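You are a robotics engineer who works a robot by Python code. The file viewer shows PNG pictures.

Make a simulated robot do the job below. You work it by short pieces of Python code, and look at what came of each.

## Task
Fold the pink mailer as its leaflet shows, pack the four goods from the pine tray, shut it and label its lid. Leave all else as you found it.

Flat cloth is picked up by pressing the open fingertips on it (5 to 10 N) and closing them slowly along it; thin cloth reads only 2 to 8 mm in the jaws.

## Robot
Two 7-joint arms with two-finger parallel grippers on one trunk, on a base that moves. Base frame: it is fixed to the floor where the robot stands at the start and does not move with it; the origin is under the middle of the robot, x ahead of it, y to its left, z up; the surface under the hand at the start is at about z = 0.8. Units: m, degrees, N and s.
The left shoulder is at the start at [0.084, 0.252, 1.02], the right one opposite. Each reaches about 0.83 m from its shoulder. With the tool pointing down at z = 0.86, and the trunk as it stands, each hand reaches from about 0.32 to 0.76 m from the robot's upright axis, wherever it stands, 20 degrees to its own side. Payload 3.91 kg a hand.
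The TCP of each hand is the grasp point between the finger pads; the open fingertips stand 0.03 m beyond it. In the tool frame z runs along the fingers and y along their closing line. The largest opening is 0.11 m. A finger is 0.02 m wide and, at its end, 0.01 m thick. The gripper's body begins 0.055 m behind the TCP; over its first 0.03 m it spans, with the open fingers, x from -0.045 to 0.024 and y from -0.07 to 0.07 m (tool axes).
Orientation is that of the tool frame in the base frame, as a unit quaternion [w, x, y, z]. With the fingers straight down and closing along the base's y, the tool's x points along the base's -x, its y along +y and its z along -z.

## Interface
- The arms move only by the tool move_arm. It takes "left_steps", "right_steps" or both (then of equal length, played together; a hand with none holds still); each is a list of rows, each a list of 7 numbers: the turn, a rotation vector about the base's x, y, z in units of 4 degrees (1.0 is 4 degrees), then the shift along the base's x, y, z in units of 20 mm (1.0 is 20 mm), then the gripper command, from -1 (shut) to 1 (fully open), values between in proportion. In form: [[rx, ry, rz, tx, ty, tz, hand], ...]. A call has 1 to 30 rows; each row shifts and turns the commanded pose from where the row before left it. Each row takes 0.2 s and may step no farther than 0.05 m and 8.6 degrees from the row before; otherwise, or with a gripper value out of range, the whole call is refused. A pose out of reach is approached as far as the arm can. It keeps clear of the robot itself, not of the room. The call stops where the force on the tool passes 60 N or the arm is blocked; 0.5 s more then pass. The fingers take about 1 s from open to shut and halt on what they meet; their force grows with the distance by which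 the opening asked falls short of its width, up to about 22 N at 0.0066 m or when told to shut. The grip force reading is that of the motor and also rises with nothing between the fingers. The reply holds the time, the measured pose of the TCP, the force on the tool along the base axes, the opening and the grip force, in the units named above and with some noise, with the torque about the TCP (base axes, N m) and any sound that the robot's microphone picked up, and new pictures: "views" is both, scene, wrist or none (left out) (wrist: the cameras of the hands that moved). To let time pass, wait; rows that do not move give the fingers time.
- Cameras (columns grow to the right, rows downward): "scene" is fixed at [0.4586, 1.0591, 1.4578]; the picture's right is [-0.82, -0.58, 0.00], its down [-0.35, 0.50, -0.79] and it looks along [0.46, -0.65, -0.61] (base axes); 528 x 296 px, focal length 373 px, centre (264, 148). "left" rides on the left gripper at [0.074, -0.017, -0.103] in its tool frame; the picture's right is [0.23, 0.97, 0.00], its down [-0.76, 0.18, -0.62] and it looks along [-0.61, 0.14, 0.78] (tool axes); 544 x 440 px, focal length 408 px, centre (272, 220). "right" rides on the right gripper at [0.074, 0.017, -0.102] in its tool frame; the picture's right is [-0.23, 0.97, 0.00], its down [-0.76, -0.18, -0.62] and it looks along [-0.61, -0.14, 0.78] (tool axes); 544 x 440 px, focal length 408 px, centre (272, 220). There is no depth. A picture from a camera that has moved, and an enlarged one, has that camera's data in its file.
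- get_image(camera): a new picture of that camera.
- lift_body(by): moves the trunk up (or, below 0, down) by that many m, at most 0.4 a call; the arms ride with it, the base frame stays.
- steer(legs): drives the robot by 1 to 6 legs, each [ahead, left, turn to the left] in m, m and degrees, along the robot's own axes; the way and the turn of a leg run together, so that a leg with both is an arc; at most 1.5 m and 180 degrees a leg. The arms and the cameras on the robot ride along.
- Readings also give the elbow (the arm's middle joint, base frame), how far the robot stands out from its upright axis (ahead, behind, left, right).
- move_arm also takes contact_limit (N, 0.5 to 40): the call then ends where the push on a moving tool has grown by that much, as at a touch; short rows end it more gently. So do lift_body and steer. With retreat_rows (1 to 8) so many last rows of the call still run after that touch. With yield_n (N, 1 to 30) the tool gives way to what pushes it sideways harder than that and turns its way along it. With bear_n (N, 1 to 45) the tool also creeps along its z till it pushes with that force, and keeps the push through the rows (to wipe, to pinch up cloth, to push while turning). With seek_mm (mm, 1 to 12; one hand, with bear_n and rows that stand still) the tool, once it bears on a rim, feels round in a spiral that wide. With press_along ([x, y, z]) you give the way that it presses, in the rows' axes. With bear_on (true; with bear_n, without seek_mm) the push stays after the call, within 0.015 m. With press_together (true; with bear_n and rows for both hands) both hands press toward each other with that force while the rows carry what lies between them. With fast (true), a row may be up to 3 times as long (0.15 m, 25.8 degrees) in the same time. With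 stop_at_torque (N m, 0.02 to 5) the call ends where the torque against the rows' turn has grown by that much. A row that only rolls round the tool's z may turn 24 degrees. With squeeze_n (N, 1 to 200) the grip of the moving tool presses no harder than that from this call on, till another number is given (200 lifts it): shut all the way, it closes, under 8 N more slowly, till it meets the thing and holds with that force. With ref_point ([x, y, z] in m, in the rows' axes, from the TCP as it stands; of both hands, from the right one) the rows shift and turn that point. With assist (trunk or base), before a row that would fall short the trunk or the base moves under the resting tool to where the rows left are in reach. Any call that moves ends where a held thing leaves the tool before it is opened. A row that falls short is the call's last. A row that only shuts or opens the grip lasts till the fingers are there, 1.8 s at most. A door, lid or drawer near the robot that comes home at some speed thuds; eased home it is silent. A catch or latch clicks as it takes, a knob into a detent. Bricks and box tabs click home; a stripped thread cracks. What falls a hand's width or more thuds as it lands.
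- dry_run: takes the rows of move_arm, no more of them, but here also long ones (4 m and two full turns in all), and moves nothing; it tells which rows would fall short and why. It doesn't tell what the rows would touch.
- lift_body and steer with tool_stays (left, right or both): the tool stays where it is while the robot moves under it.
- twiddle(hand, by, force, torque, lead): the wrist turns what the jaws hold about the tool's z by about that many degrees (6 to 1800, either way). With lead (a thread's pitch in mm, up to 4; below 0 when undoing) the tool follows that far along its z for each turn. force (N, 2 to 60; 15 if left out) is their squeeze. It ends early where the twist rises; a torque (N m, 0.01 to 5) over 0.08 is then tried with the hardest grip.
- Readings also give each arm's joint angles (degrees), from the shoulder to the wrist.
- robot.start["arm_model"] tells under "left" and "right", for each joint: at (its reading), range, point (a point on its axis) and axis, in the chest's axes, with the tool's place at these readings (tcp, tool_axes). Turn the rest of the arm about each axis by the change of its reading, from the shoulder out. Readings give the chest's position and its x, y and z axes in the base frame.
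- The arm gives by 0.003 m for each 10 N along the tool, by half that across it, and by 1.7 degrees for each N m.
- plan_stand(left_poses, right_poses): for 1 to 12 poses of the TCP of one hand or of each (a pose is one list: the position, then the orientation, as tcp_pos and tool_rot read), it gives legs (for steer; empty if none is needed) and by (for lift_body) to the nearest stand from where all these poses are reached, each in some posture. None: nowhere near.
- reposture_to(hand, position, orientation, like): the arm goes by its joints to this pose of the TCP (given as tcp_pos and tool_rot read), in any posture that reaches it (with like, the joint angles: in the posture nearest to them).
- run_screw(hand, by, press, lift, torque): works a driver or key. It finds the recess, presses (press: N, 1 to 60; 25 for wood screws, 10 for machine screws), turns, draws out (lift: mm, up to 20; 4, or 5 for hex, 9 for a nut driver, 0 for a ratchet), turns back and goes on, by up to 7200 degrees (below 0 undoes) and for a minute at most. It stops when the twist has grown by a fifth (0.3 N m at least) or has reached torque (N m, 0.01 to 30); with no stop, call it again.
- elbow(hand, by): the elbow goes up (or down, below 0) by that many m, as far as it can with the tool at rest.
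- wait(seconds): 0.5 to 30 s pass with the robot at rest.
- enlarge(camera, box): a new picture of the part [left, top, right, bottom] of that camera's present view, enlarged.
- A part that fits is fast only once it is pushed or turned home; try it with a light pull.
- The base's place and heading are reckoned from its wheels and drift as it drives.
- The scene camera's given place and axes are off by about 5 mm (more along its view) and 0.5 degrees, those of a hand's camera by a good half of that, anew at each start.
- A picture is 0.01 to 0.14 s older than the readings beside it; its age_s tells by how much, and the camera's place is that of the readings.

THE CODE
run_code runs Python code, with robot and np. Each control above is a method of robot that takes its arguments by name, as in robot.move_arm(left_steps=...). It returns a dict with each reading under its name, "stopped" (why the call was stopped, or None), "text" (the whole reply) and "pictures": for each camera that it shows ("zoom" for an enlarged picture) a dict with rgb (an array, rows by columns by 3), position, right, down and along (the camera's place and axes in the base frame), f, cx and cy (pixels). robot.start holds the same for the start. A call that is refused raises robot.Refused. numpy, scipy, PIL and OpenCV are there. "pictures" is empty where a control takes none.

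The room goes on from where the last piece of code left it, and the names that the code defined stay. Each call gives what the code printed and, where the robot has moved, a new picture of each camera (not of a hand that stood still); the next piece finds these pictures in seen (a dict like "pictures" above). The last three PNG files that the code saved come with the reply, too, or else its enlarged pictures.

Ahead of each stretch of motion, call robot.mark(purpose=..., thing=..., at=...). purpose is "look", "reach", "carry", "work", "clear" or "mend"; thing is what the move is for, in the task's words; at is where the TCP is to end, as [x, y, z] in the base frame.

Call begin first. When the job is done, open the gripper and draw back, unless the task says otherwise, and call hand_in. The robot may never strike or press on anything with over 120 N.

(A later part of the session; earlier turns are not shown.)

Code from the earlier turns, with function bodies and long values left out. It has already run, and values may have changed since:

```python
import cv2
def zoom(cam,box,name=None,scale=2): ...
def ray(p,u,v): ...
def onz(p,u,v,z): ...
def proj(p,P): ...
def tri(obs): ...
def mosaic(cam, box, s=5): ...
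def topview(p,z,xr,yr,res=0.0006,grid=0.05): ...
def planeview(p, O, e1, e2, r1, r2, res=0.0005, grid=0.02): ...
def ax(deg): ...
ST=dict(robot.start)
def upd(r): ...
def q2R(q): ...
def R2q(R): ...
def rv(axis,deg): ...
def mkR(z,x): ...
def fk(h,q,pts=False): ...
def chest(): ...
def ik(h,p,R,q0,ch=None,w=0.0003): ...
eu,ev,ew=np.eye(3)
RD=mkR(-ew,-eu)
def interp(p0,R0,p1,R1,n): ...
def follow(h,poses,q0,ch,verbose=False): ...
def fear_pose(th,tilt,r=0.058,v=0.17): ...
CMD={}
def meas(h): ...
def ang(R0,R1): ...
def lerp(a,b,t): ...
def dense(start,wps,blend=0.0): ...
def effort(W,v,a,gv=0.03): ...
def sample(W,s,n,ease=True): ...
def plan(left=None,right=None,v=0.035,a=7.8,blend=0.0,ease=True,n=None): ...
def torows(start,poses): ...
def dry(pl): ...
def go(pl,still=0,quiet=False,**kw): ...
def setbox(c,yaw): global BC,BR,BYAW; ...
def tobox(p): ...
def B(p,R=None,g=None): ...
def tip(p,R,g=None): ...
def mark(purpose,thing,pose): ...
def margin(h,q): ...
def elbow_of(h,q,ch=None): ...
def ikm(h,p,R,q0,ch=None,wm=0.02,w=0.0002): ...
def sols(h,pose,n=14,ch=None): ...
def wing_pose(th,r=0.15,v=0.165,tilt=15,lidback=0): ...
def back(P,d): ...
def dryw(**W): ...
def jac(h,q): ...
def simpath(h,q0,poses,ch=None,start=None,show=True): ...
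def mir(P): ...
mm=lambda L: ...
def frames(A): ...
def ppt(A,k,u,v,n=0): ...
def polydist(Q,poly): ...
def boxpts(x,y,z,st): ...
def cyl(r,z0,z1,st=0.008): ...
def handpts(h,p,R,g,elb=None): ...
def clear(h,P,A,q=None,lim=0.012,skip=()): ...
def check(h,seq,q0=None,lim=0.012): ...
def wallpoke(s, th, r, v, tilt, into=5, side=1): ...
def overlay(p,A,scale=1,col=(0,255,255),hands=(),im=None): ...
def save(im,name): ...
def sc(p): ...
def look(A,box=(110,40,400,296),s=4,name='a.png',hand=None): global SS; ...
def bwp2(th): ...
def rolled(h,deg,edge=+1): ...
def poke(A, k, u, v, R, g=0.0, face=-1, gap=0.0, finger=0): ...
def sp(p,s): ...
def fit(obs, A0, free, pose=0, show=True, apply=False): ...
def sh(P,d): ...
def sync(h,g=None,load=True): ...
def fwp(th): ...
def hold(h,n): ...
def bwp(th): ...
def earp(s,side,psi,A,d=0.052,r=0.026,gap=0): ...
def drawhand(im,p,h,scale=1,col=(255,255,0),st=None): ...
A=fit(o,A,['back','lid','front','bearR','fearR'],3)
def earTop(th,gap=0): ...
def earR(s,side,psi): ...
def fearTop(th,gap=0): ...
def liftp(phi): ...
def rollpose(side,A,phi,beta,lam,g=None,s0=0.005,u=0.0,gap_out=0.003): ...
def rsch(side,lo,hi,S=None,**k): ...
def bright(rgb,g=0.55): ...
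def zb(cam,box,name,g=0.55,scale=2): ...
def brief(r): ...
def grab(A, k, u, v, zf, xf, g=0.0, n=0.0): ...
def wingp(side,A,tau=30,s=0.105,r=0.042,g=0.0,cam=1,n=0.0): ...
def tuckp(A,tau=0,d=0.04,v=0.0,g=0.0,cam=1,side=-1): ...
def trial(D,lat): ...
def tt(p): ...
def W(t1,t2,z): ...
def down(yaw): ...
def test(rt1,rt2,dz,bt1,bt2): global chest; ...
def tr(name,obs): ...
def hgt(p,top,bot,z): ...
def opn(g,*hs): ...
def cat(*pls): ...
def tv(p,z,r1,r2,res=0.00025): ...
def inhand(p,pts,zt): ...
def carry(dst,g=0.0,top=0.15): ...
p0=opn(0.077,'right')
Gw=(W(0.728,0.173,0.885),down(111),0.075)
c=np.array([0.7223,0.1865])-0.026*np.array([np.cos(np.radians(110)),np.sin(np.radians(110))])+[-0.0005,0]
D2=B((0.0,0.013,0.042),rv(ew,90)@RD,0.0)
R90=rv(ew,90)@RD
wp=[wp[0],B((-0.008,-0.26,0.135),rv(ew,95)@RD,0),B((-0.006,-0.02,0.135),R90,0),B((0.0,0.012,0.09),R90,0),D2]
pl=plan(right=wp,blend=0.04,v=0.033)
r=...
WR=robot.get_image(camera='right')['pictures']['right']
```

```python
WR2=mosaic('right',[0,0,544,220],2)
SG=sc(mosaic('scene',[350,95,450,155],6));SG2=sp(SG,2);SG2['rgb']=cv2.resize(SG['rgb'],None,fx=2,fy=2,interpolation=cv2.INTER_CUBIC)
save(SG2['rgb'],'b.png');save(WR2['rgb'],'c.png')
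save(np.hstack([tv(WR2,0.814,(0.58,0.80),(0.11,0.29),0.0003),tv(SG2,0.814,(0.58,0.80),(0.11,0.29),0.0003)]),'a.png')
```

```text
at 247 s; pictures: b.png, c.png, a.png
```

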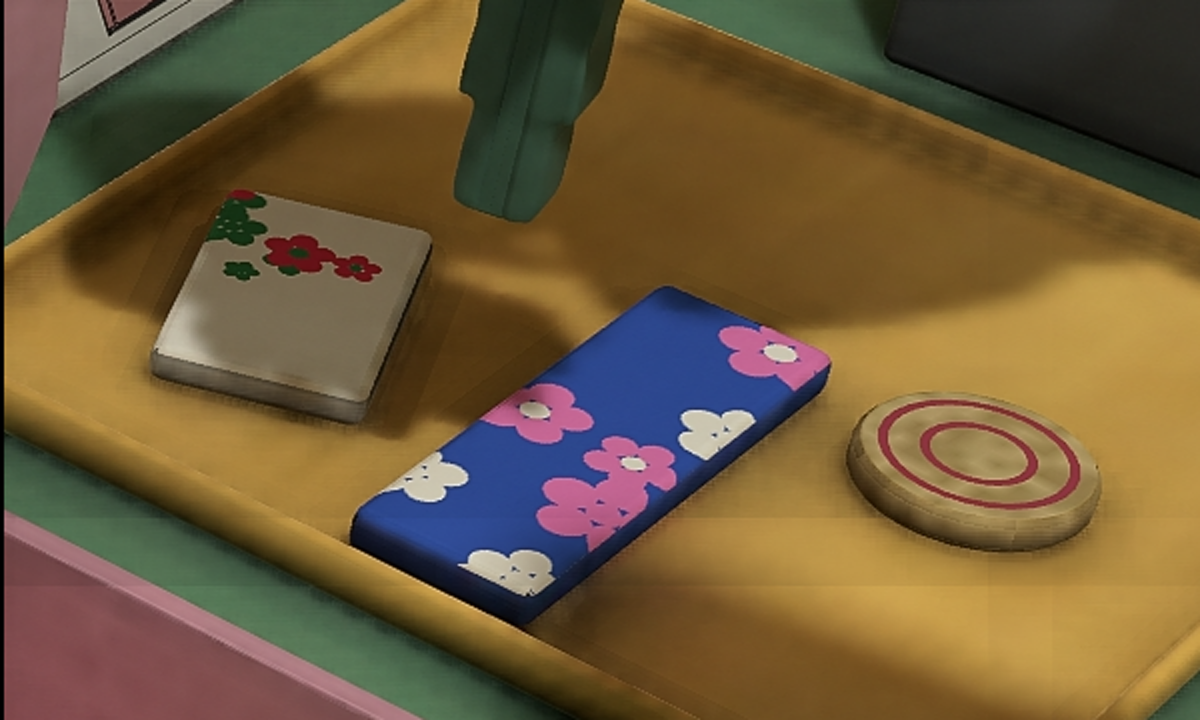

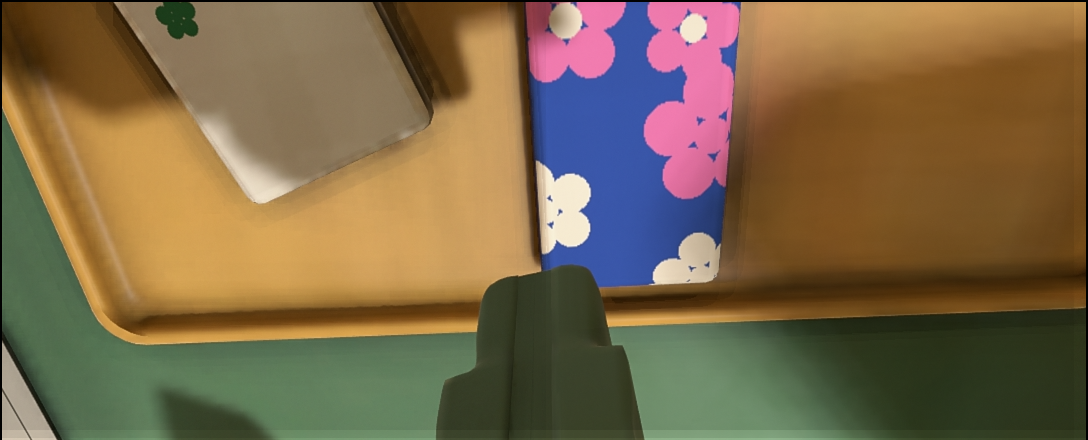

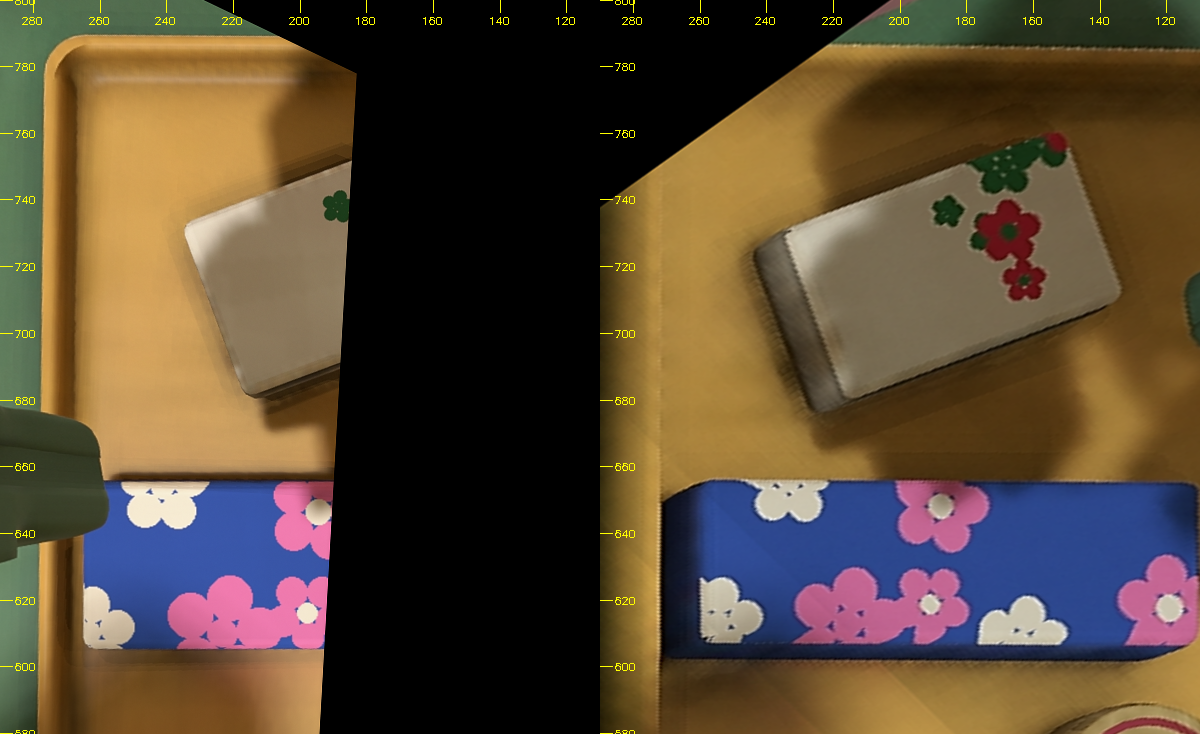

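```python
c=np.array([0.722,0.1835])
CMD['right']=(CMD['right'][0],CMD['right'][1],0.0)
pl=plan(right=[(W(*c,0.875),down(110),0.07),(W(*c,0.843),down(110),0.068)],v=0.025,blend=0.02)
print([round(p[2],3) for p in pl['right']],[round(p[0][2],3) for p in pl['right']])
mark('mend','white block in the pine tray',(W(*c,0.835),))
r=go(pl)
r=go(plan(right=[(W(*c,0.833),down(110),0.068)],n=5),contact_limit=2.5)
print(tt(meas('right')[0]),c)
WR=mosaic('right',[0,0,544,440],2);save(WR['rgb'],'b.png')
zb('scene',[350,95,410,140],'a.png',g=0.8)
```

```text
[np.float64(0.007), np.float64(0.021), np.float64(0.038), np.float64(0.054), np.float64(0.067), np.float64(0.069), np.float64(0.068)] [np.float64(0.918), np.float64(0.909), np.float64(0.897), np.float64(0.886), np.float64(0.871), np.float64(0.853), np.float64(0.843)]
t=249.4 stopped=None
 l p=[0.0865 0.191  0.2565] F=[-1.3  0.4  0. ] T=[ 0.01 -0.01  0.02] open=0.0341 grip=0.1 q=[118, 33, -54, 52, 97, -108, -62]
 r p=[ 0.0996 -0.3388  0.0406] F=[-0.7  0.2 -0.5] T=[ 0.01 -0.04 -0.02] open=0.0705 grip=0.1 q=[110, 28, -82, 60, 81, -88, -78]
  err right [ 1.8 -1.3 -1.1] 0.3
t=251.2 stopped=stopped in row 5 (right hand): the force on the tool changed by as much as was asked; the commanded pose now lies on the row's line, as far along as the tool got
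 l p=[0.0864 0.191  0.2565] F=[-0.3 -0.2  0.1] T=[ 0.01 -0.03  0.  ] open=0.0341 grip=0.0 q=[118, 33, -54, 52, 97, -108, -62]
 r p=[ 0.0966 -0.3354  0.0347] F=[-0.4  0.4  0.8] T=[ 0.01 -0.04  0.03] open=0.0678 grip=0.2 q=[109, 28, -82, 60, 81, -88, -78]
  err right [-0.5  2.6  3. ] 0.2
[0.721 0.186 0.836] [0.722  0.1835]
at 251 s; pictures: scene, right, b.png, a.png
```

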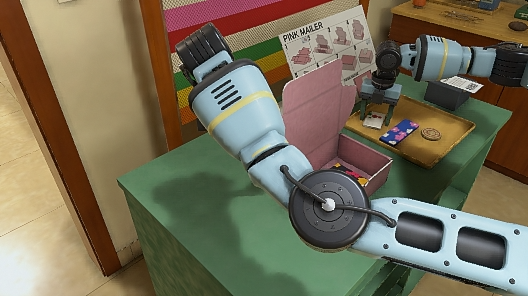

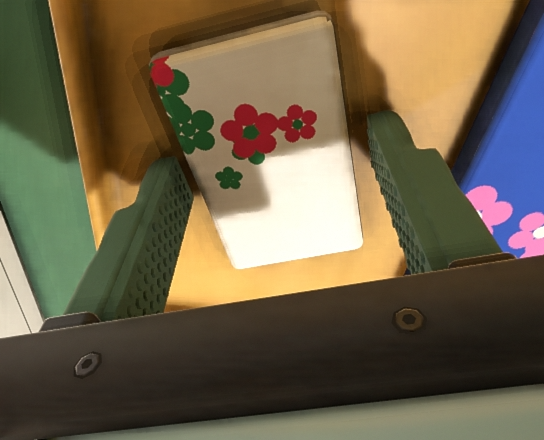

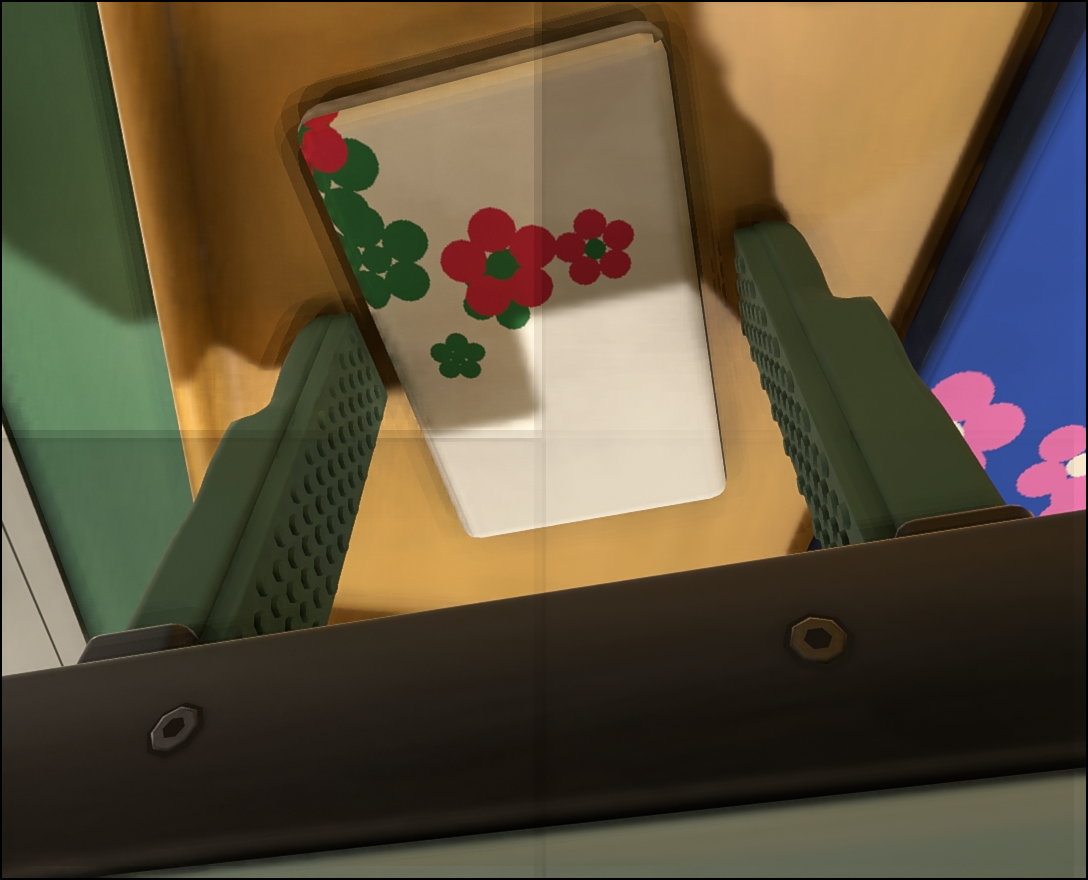

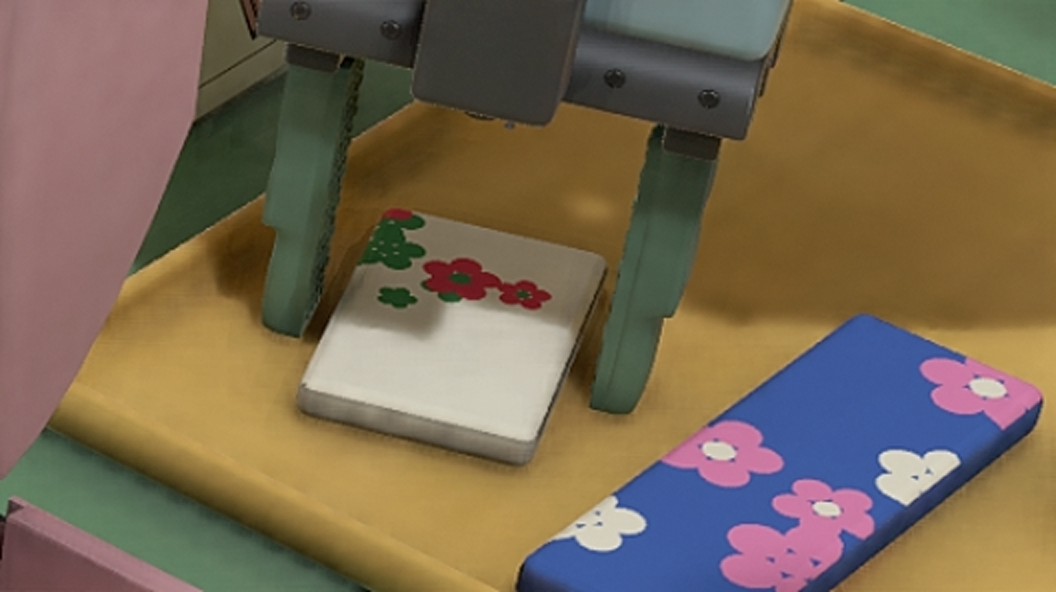

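```python
mark('mend','white block in the pine tray',CMD['right'])
r=go(opn(0.0,'right'))
P=CMD['right']
for yaw,v in((90,0.041),(0,0.038),(45,0.04)):
    Ry=rv(ew,yaw)@RD
    D2=B((0.0,v,0.040),Ry,0.0)
    wp=[(P[0]+[0,0,0.06],P[1],0),B((-0.008,-0.26,0.135),rv(ew,(yaw+110)/2)@RD,0),B((-0.006,-0.04,0.135),Ry,0),B((0.0,v-0.008,0.075),Ry,0),D2]
    pl=plan(right=wp,blend=0.04,v=0.033);print(yaw);dry(pl)
```

```text
t=252.2 stopped=None
 l p=[0.0865 0.1909 0.2566] F=[ 0. -0.  0.] T=[ 0.02 -0.02  0.01] open=0.0341 grip=0.1 q=[118, 33, -54, 52, 97, -108, -62]
 r p=[ 0.0967 -0.3352  0.0347] F=[0.1 0.3 0.5] T=[ 0.01 -0.05 -0.03] open=0.0549 grip=21.4 q=[109, 28, -82, 60, 81, -88, -78]
  err right [0.1 0.1 0. ] 0.0
90
dry 18 rows (every 1): right hand would fall short: row 17, 18 (row 17: the arm would meet the robot's body; short by 0.019 m and 0.0 degrees; no clear posture reaches the last pose from here; it does with the base 0.1 m ahead and 0.0 to the left; it does with the tool turned by [-3.0, -15.0, 0.0] degrees about the base axes; with assist the robot looks for a place from which the rows are in reach)
0
dry 21 rows (every 1): right hand would fall short: row 20, 21 (row 20: the arm would meet the robot's body; short by 0.005 m and 0.0 degrees; no clear posture reaches the last pose from here; it does with the base 0.1 m ahead and 0.0 to the left; it does with the tool turned by [15.0, -3.0, 0.0] degrees about the base axes; with assist the robot looks for a place from which the rows are in reach)
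45
dry 18 rows (every 1): right hand would fall short: row 17, 18 (row 17: the arm would meet the robot's body; short by 0.016 m and 0.0 degrees; no clear posture reaches the last pose from here; it does with the base 0.1 m ahead and 0.0 to the left; it does with the tool turned by [15.0, -3.0, 0.0] degrees about the base axes; with assist the robot looks for a place from which the rows are in reach)
at 252 s; pictures: scene, right
```

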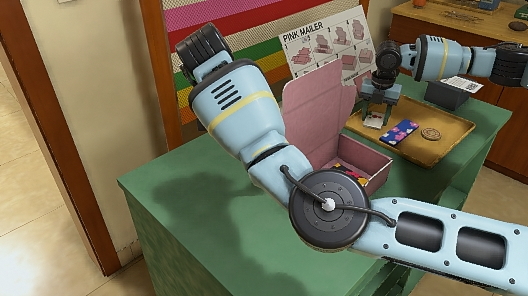

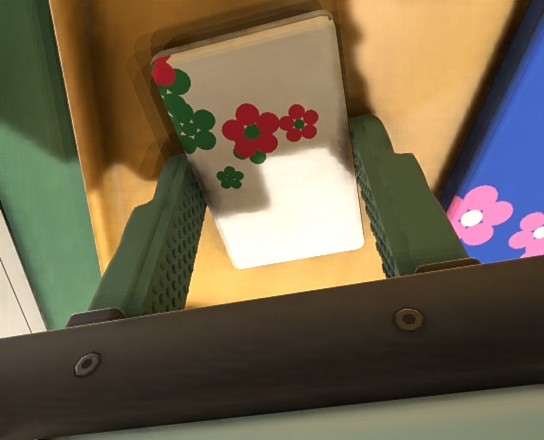

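```python
for u,v in((-0.012,0.035),(-0.016,0.034)):
    Ry=RD
    D2=B((u,v,0.040),Ry,0.0)
    wp=[(P[0]+[0,0,0.06],P[1],0),B((-0.012,-0.26,0.135),rv(ew,60)@RD,0),B((u,-0.04,0.135),Ry,0),B((u,v-0.004,0.075),Ry,0),D2]
    pl=plan(right=wp,blend=0.04,v=0.033);print(u,v);dry(cat(pl,{'right':[sh(D2,(0,0,-0.007))]}))
```

```text
-0.012 0.035
dry 22 rows (every 1): every row is in reach
-0.016 0.034
dry 22 rows (every 1): every row is in reach
at 252 s; pictures: scene
```

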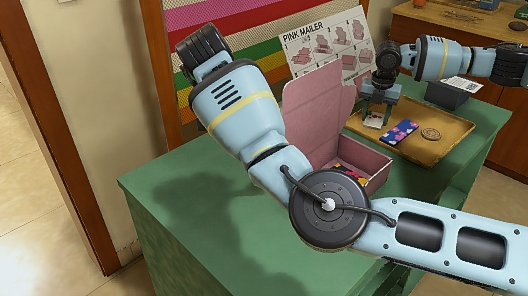

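```python
print(inhand(WR,[(298,118),(662,25),(728,490),(472,540)],0.0235))
u,v=-0.011,0.035
D2=B((u,v,0.040),RD,0.0)
wp=[(P[0]+[0,0,0.06],P[1],0),B((-0.012,-0.26,0.135),rv(ew,60)@RD,0),B((u,-0.04,0.135),RD,0),B((u,v-0.004,0.075),RD,0),D2]
pl=plan(right=wp,blend=0.04,v=0.03)
print([c for p in pl['right'][2:-3] for c in clear('right',(p[0],p[1],0.055),A,None,0.018)])
mark('carry','white block, into the mailer',sh(D2,(0,0,-0.007)))
r=go(pl)
if not r['stopped']:
    r=go(plan(right=[sh(D2,(0,0,-0.008))],n=3),contact_limit=2.5)
WR=robot.get_image(camera='right')['pictures']['right'];save(overlay(WR,A,2),'b.png')
```

```text
[[0.0451, -0.0286, 0.0233], [0.0452, 0.0269, 0.0234], [-0.0464, 0.0279, 0.0237], [-0.0483, -0.0286, 0.0236]]
[]
t=257.0 stopped=None
 l p=[0.0866 0.1908 0.2565] F=[-0.2 -0.7 -0.2] T=[-0.02  0.03  0.  ] open=0.0341 grip=0.0 q=[118, 33, -54, 52, 97, -108, -62]
 r p=[-0.0106  0.0329  0.0391] F=[-1.   0.7  0.4] T=[ 0.   -0.02  0.03] open=0.0549 grip=21.8 q=[109, -16, -84, 48, 76, -89, 63]
  err right [ 0.  -2.1 -0.9] 0.3
t=257.9 stopped=None
 l p=[0.0865 0.191  0.2565] F=[-0.   0.1  0. ] T=[-0.02 -0.    0.03] open=0.0341 grip=0.1 q=[118, 33, -54, 52, 97, -108, -62]
 r p=[-0.0108  0.0336  0.0334] F=[ 0.6 -0.5 -0.1] T=[-0.    0.01  0.02] open=0.0549 grip=22.2 q=[108, -16, -85, 48, 76, -89, 63]
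  err right [-0.1 -1.4  1.4] 0.2
at 258 s; pictures: scene, right, b.png
```

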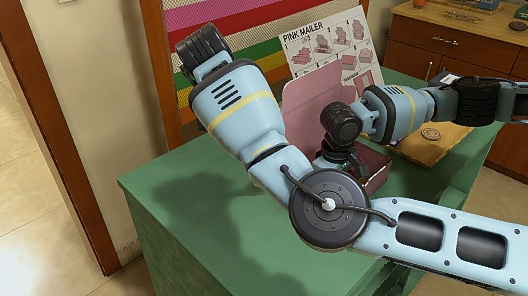

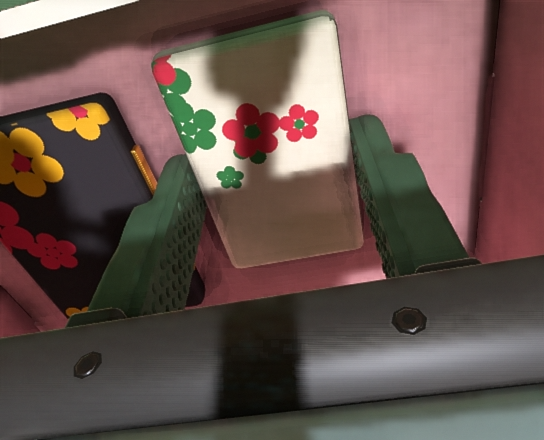

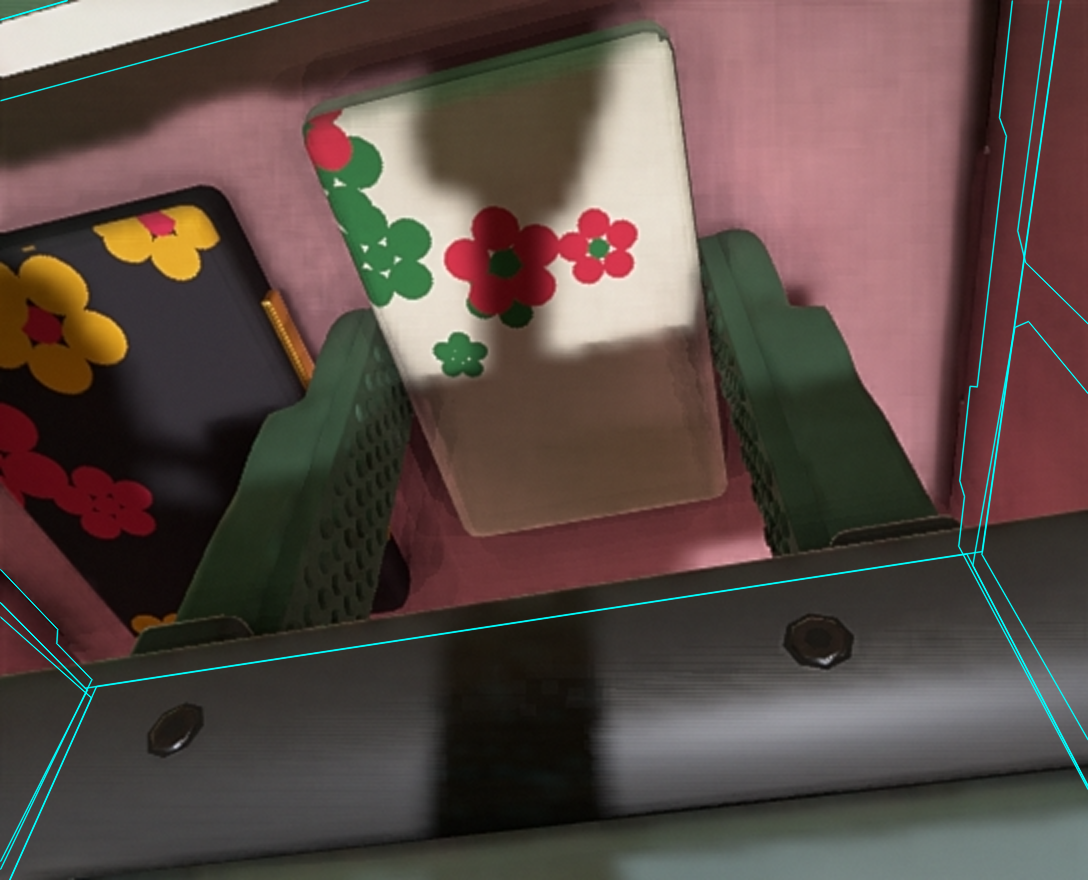

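```python
p0=opn(0.0615,'right')
c=np.array([0.6305,0.189])
wp=[B((u,0.033,0.07),RD,0.0615),B((u,-0.01,0.135),RD,0.062),(B((-0.012,-0.16,0.14))[0],down(45),0.064),(W(*c,0.90),down(90),0.068),(W(*c,0.844),down(90),0.068)]
pl=plan(right=wp,blend=0.035,v=0.035)
print([c_ for p in pl['right'][2:-2] for c_ in clear('right',p,A,None,0.018)])
dry(pl)
mark('reach','blue case in the pine tray',(W(*c,0.836),))
r=go(cat(p0,pl))
if not r['stopped']:
    r=go(plan(right=[(W(*c,0.8345),down(90),0.068)],n=4),contact_limit=2.5)
print(tt(meas('right')[0]),c)
WR=mosaic('right',[0,0,544,440],2);save(WR['rgb'],'b.png')
```

```text
[]
dry 18 rows (every 1): every row is in reach
t=262.3 stopped=None
 l p=[0.0866 0.1908 0.2564] F=[ 0.1 -0.3  0.5] T=[ 0.    0.   -0.01] open=0.0341 grip=0.0 q=[118, 33, -54, 52, 97, -108, -62]
 r p=[ 0.0068 -0.3305  0.0409] F=[-0.1  0.6  0.2] T=[-0.03  0.03  0.  ] open=0.0681 grip=0.0 q=[106, 41, -81, 91, 80, -90, -41]
  err right [ 0.9  0.9 -1.8] 0.4
t=263.9 stopped=stopped in row 4 (right hand): the force on the tool changed by as much as was asked; the commanded pose now lies on the row's line, as far along as the tool got
 l p=[0.0864 0.191  0.2566] F=[-0.2  0.2 -0.3] T=[-0.03  0.04  0.  ] open=0.0341 grip=0.2 q=[118, 33, -54, 52, 97, -108, -62]
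 r p=[ 0.0059 -0.3324  0.0353] F=[-0.2 -0.1  1. ] T=[0.   0.05 0.  ] open=0.0678 grip=0.1 q=[106, 41, -81, 91, 79, -89, -41]
  err right [-0.3 -0.8  2.1] 0.3
[0.6303 0.1881 0.8366] [0.6305 0.189 ]
at 264 s; pictures: scene, right, b.png
```

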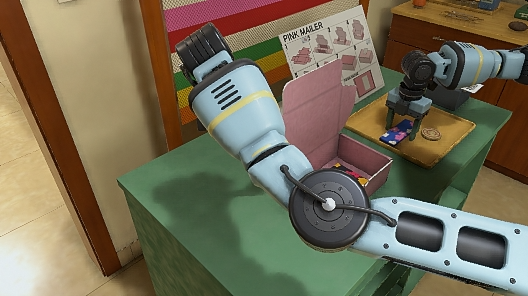

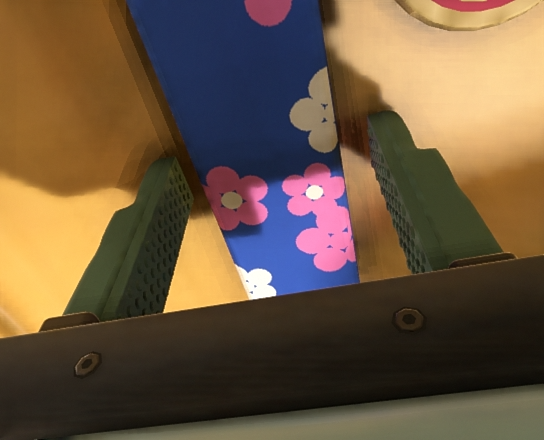

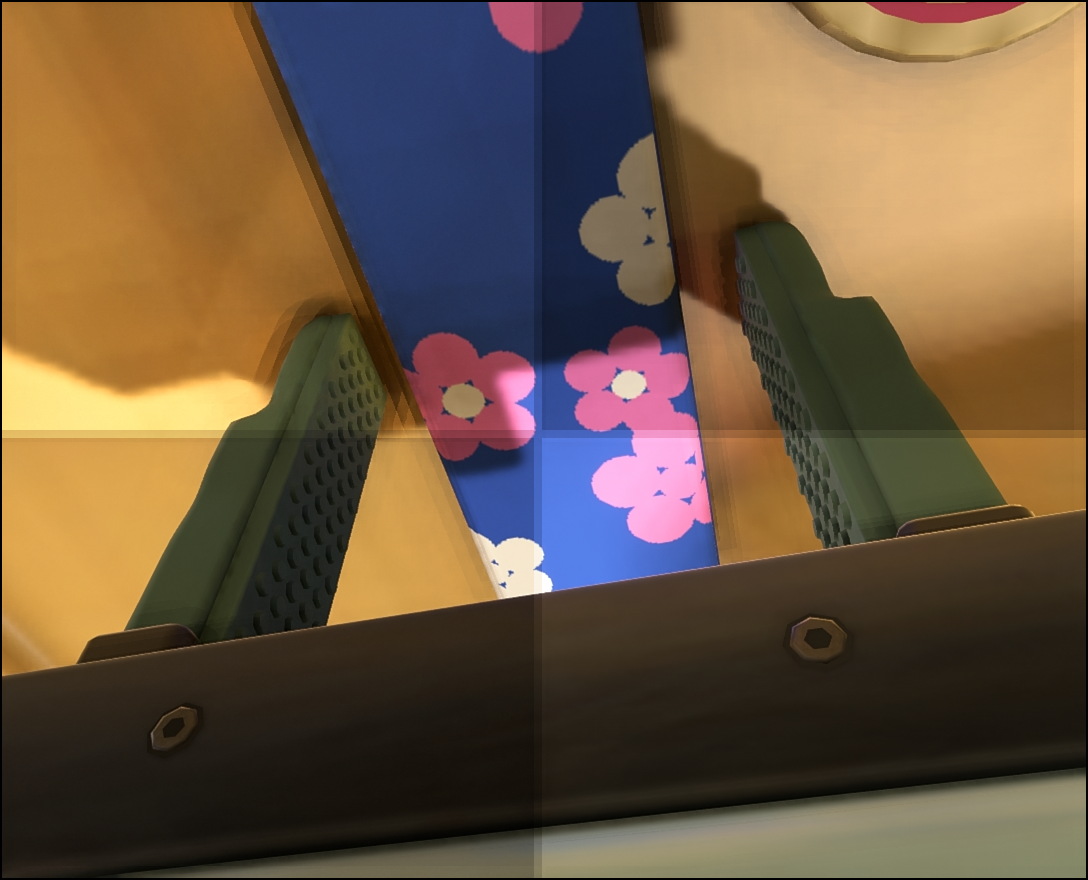

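```python
r=go(opn(0.0,'right'))
P=CMD['right']
D3=B((0.003,-0.005,0.049),R90,0.0)
wp=[(P[0]+[0,0,0.075],P[1],0),B((0.0,-0.23,0.137),R90,0),B((-0.002,-0.005,0.142),R90,0),D3]
pl=plan(right=wp,blend=0.035,v=0.03)
print([c for p in pl['right'][2:-3] for c in clear('right',(p[0],p[1],0.05),A,None,0.012)])
print([np.round(tobox(p[0]),3).tolist() for p in pl['right']])
dry(pl)
if 0.045<ST['right_opening']<0.056:
    mark('carry','blue case, into the mailer',sh(D3,(0,0,-0.007)))
    r=go(pl)
    if not r['stopped']:
        r=go(plan(right=[sh(D3,(0,0,-0.010))],n=3),contact_limit=2.5)
WR=robot.get_image(camera='right')['pictures']['right'];save(overlay(WR,A,2),'b.png')
```

```text
t=265.0 stopped=None
 l p=[0.0865 0.191  0.2566] F=[-0.2 -0.   0.1] T=[0.01 0.   0.01] open=0.0341 grip=0.0 q=[118, 33, -54, 52, 97, -108, -62]
 r p=[ 0.0062 -0.3323  0.0355] F=[0.1 0.1 0.5] T=[0.04 0.01 0.02] open=0.0491 grip=22.3 q=[106, 41, -81, 90, 79, -89, -41]
  err right [0.3 0.1 0.2] 0.0
[]
[[0.006, -0.332, 0.048], [0.006, -0.332, 0.073], [0.006, -0.326, 0.1], [0.004, -0.304, 0.117], [0.003, -0.277, 0.125], [0.001, -0.249, 0.132], [0.0, -0.221, 0.136], [-0.0, -0.192, 0.138], [-0.001, -0.163, 0.138], [-0.001, -0.135, 0.139], [-0.001, -0.106, 0.14], [-0.001, -0.077, 0.14], [-0.002, -0.049, 0.141], [-0.002, -0.021, 0.138], [-0.001, -0.006, 0.115], [0.001, -0.005, 0.086], [0.002, -0.005, 0.062], [0.003, -0.005, 0.049]]
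dry 18 rows (every 1): every row is in reach
t=269.0 stopped=None
 l p=[0.0866 0.1909 0.2566] F=[0.7 0.4 0.3] T=[ 0.02 -0.01 -0.01] open=0.0341 grip=0.2 q=[117, 33, -54, 52, 97, -108, -62]
 r p=[ 0.0048 -0.0043  0.0467] F=[-0.6  0.6  0.4] T=[-0.02  0.04 -0.03] open=0.0491 grip=22.1 q=[109, -9, -84, 55, 77, -90, -27]
  err right [ 1.9  0.3 -2.3] 0.4
t=270.0 stopped=stopped in row 3 (right hand): the force on the tool changed by as much as was asked; the commanded pose now lies on the row's line, as far along as the tool got
 l p=[0.0864 0.191  0.2566] F=[-0.5  0.1 -0.4] T=[-0.    0.01 -0.01] open=0.0341 grip=0.0 q=[117, 33, -54, 52, 97, -108, -62]
 r p=[ 0.0046 -0.0045  0.0457] F=[1.2 0.1 0.4] T=[ 0.   -0.01  0.  ] open=0.0491 grip=21.0 q=[109, -9, -84, 54, 77, -90, -27]
  err right [1.6 0.2 6.7] 0.4
at 270 s; pictures: scene, right, b.png
```

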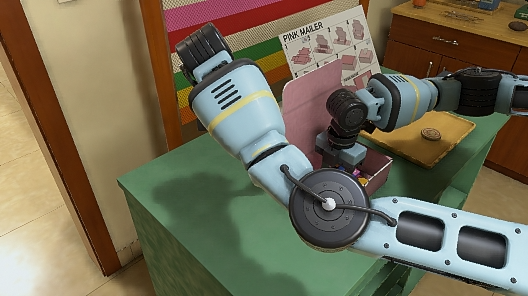

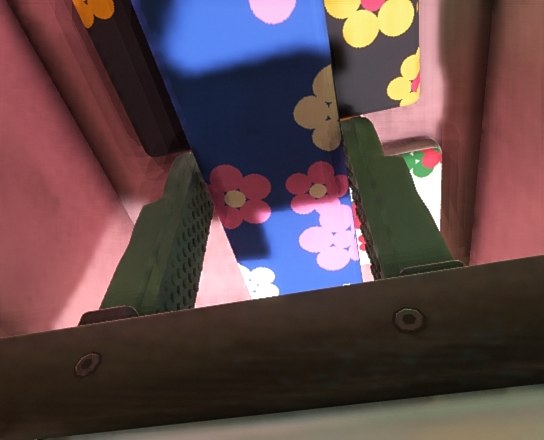

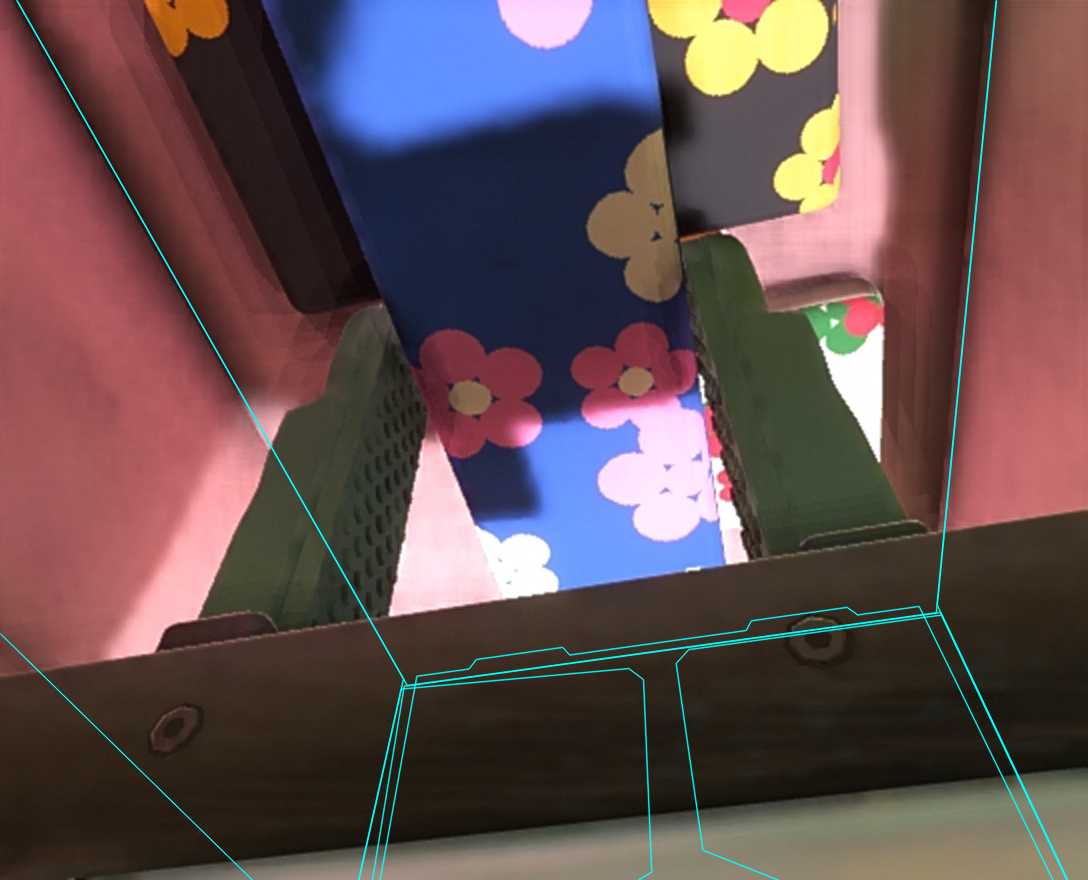

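```python
p0=opn(0.060,'right')
c=np.array([0.558,0.132])
wp=[B((0.002,-0.005,0.135),R90,0.06),B((-0.012,-0.17,0.14),R90,0.068),(W(*c,0.895),down(90),0.076),(W(*c,0.845),down(90),0.076)]
pl=plan(right=wp,blend=0.035,v=0.035)
print([c_ for p in pl['right'][2:-2] for c_ in clear('right',p,A,None,0.012)])
dry(pl)
mark('reach','wooden disc in the pine tray',(W(*c,0.8365),))
r=go(cat(p0,pl))
if not r['stopped']:
    r=go(plan(right=[(W(*c,0.8355),down(90),0.076)],n=3),contact_limit=2.5)
print(tt(meas('right')[0]),c)
WR=mosaic('right',[0,0,544,440],2);save(WR['rgb'],'b.png')
zb('scene',[320,120,410,200],'a.png',g=0.7)
```

```text
[]
dry 17 rows (every 1): every row is in reach
t=274.3 stopped=None
 l p=[0.0864 0.191  0.2566] F=[-0.2 -1.3 -0.4] T=[-0.01 -0.01  0.01] open=0.0341 grip=0.1 q=[117, 33, -54, 52, 97, -108, -62]
 r p=[-0.0673 -0.3881  0.0422] F=[ 0.2 -0.1  0.5] T=[-0.01 -0.   -0.01] open=0.0759 grip=0.1 q=[101, 57, -77, 109, 79, -91, -39]
  err right [-0.5 -0.1 -1.5] 0.5
t=275.7 stopped=stopped in row 3 (right hand): the force on the tool changed by as much as was asked; the commanded pose now lies on the row's line, as far along as the tool got
 l p=[0.0865 0.191  0.2566] F=[0.8 0.7 0. ] T=[-0.01  0.01 -0.05] open=0.0341 grip=0.1 q=[117, 33, -54, 52, 97, -108, -62]
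 r p=[-0.0661 -0.3893  0.0344] F=[0.1 0.6 0.2] T=[-0.01 -0.03  0.02] open=0.0759 grip=0.0 q=[100, 56, -77, 108, 78, -90, -39]
  err right [ 0.5 -1.5  0.2] 0.5
[0.5588 0.1306 0.8357] [0.558 0.132]
at 276 s; pictures: scene, right, b.png, a.png
```

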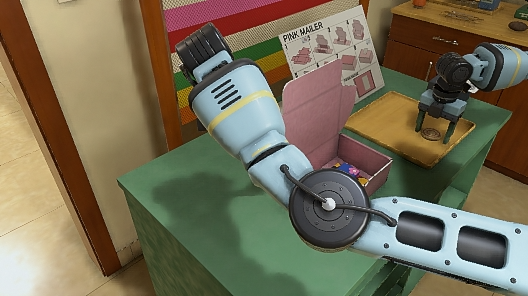

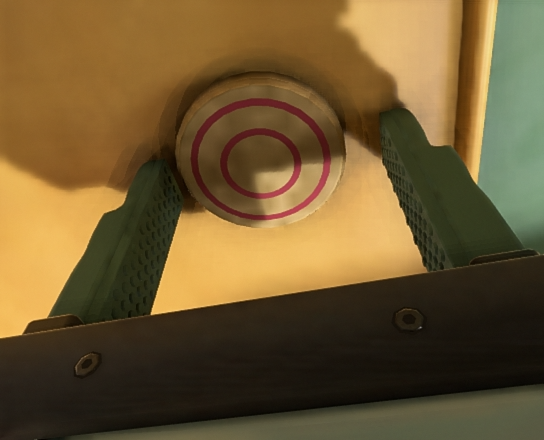

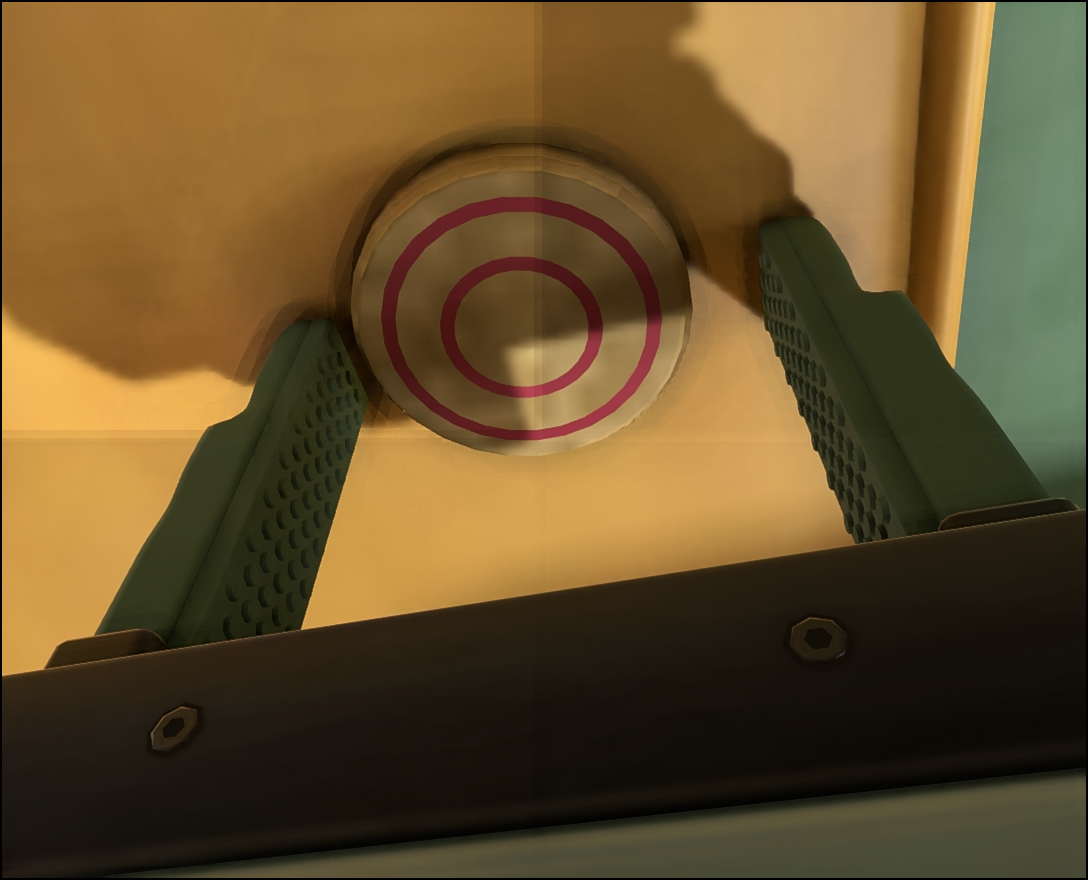

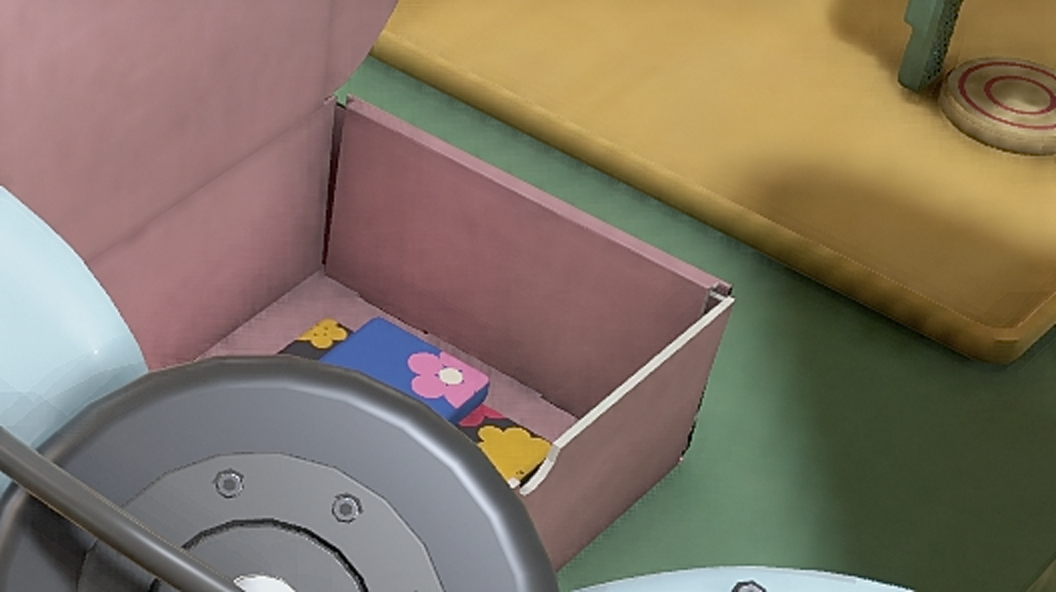

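```python
print(inhand(WR,[(522,328)],0.020))
r=go(opn(0.0,'right'))
P=CMD['right']
D4=B((0.004,-0.040,0.064),R90,0.0)
wp=[(P[0]+[0,0,0.06],P[1],0),B((-0.012,-0.19,0.135),R90,0),B((-0.002,-0.045,0.137),R90,0),D4]
pl=plan(right=wp,blend=0.035,v=0.03)
print([c for p in pl['right'][2:-3] for c in clear('right',(p[0],p[1],0.06),A,None,0.012)])
dry(pl)
if 0.05<ST['right_opening']<0.066:
    mark('carry','wooden disc, into the mailer',sh(D4,(0,0,-0.007)))
    r=go(pl)
    if not r['stopped']:
        r=go(plan(right=[sh(D4,(0,0,-0.011))],n=4),contact_limit=2.0)
WR=robot.get_image(camera='right')['pictures']['right'];save(overlay(WR,A,2),'b.png')
WL=mosaic('left',[0,0,544,440],2);save(overlay(WL,A),'c.png')
look(A,box=(250,40,420,240),s=6)
```

```text
[[0.0035, -0.0015, 0.02]]
t=276.8 stopped=None
 l p=[0.0865 0.191  0.2566] F=[ 0.2 -0.1  0.2] T=[-0.03 -0.03 -0.01] open=0.0341 grip=0.0 q=[117, 33, -54, 52, 97, -108, -62]
 r p=[-0.066  -0.3893  0.0344] F=[0.  0.1 0. ] T=[ 0.01  0.04 -0.01] open=0.0574 grip=21.9 q=[100, 56, -77, 108, 78, -90, -39]
  err right [0.1 0.  0. ] 0.0
[]
dry 17 rows (every 1): every row is in reach
t=280.5 stopped=None
 l p=[0.0865 0.191  0.2567] F=[ 0.5 -0.4 -0.6] T=[-0.01 -0.04  0.  ] open=0.0341 grip=0.1 q=[117, 33, -54, 52, 97, -108, -62]
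 r p=[ 0.0037 -0.0377  0.0645] F=[-0.3 -0.9 -0.7] T=[-0.02  0.03  0.01] open=0.0574 grip=22.1 q=[110, -2, -82, 63, 77, -93, -26]
  err right [0.1 2.3 0.5] 0.1
t=281.9 stopped=stopped in row 4 (right hand): the force on the tool changed by as much as was asked; the commanded pose now lies on the row's line, as far along as the tool got
 l p=[0.0864 0.191  0.2565] F=[-0.5 -0.9 -0.1] T=[ 0.03  0.02 -0.02] open=0.0341 grip=0.0 q=[117, 33, -54, 52, 97, -108, -62]
 r p=[ 0.0036 -0.0382  0.0586] F=[-0.4 -0.2 -0.2] T=[-0.01 -0.02  0.  ] open=0.0574 grip=21.9 q=[109, -2, -82, 63, 76, -93, -26]
  err right [-0.1  1.8  5.6] 0.1
at 282 s; pictures: scene, right, b.png, c.png, a.png
```

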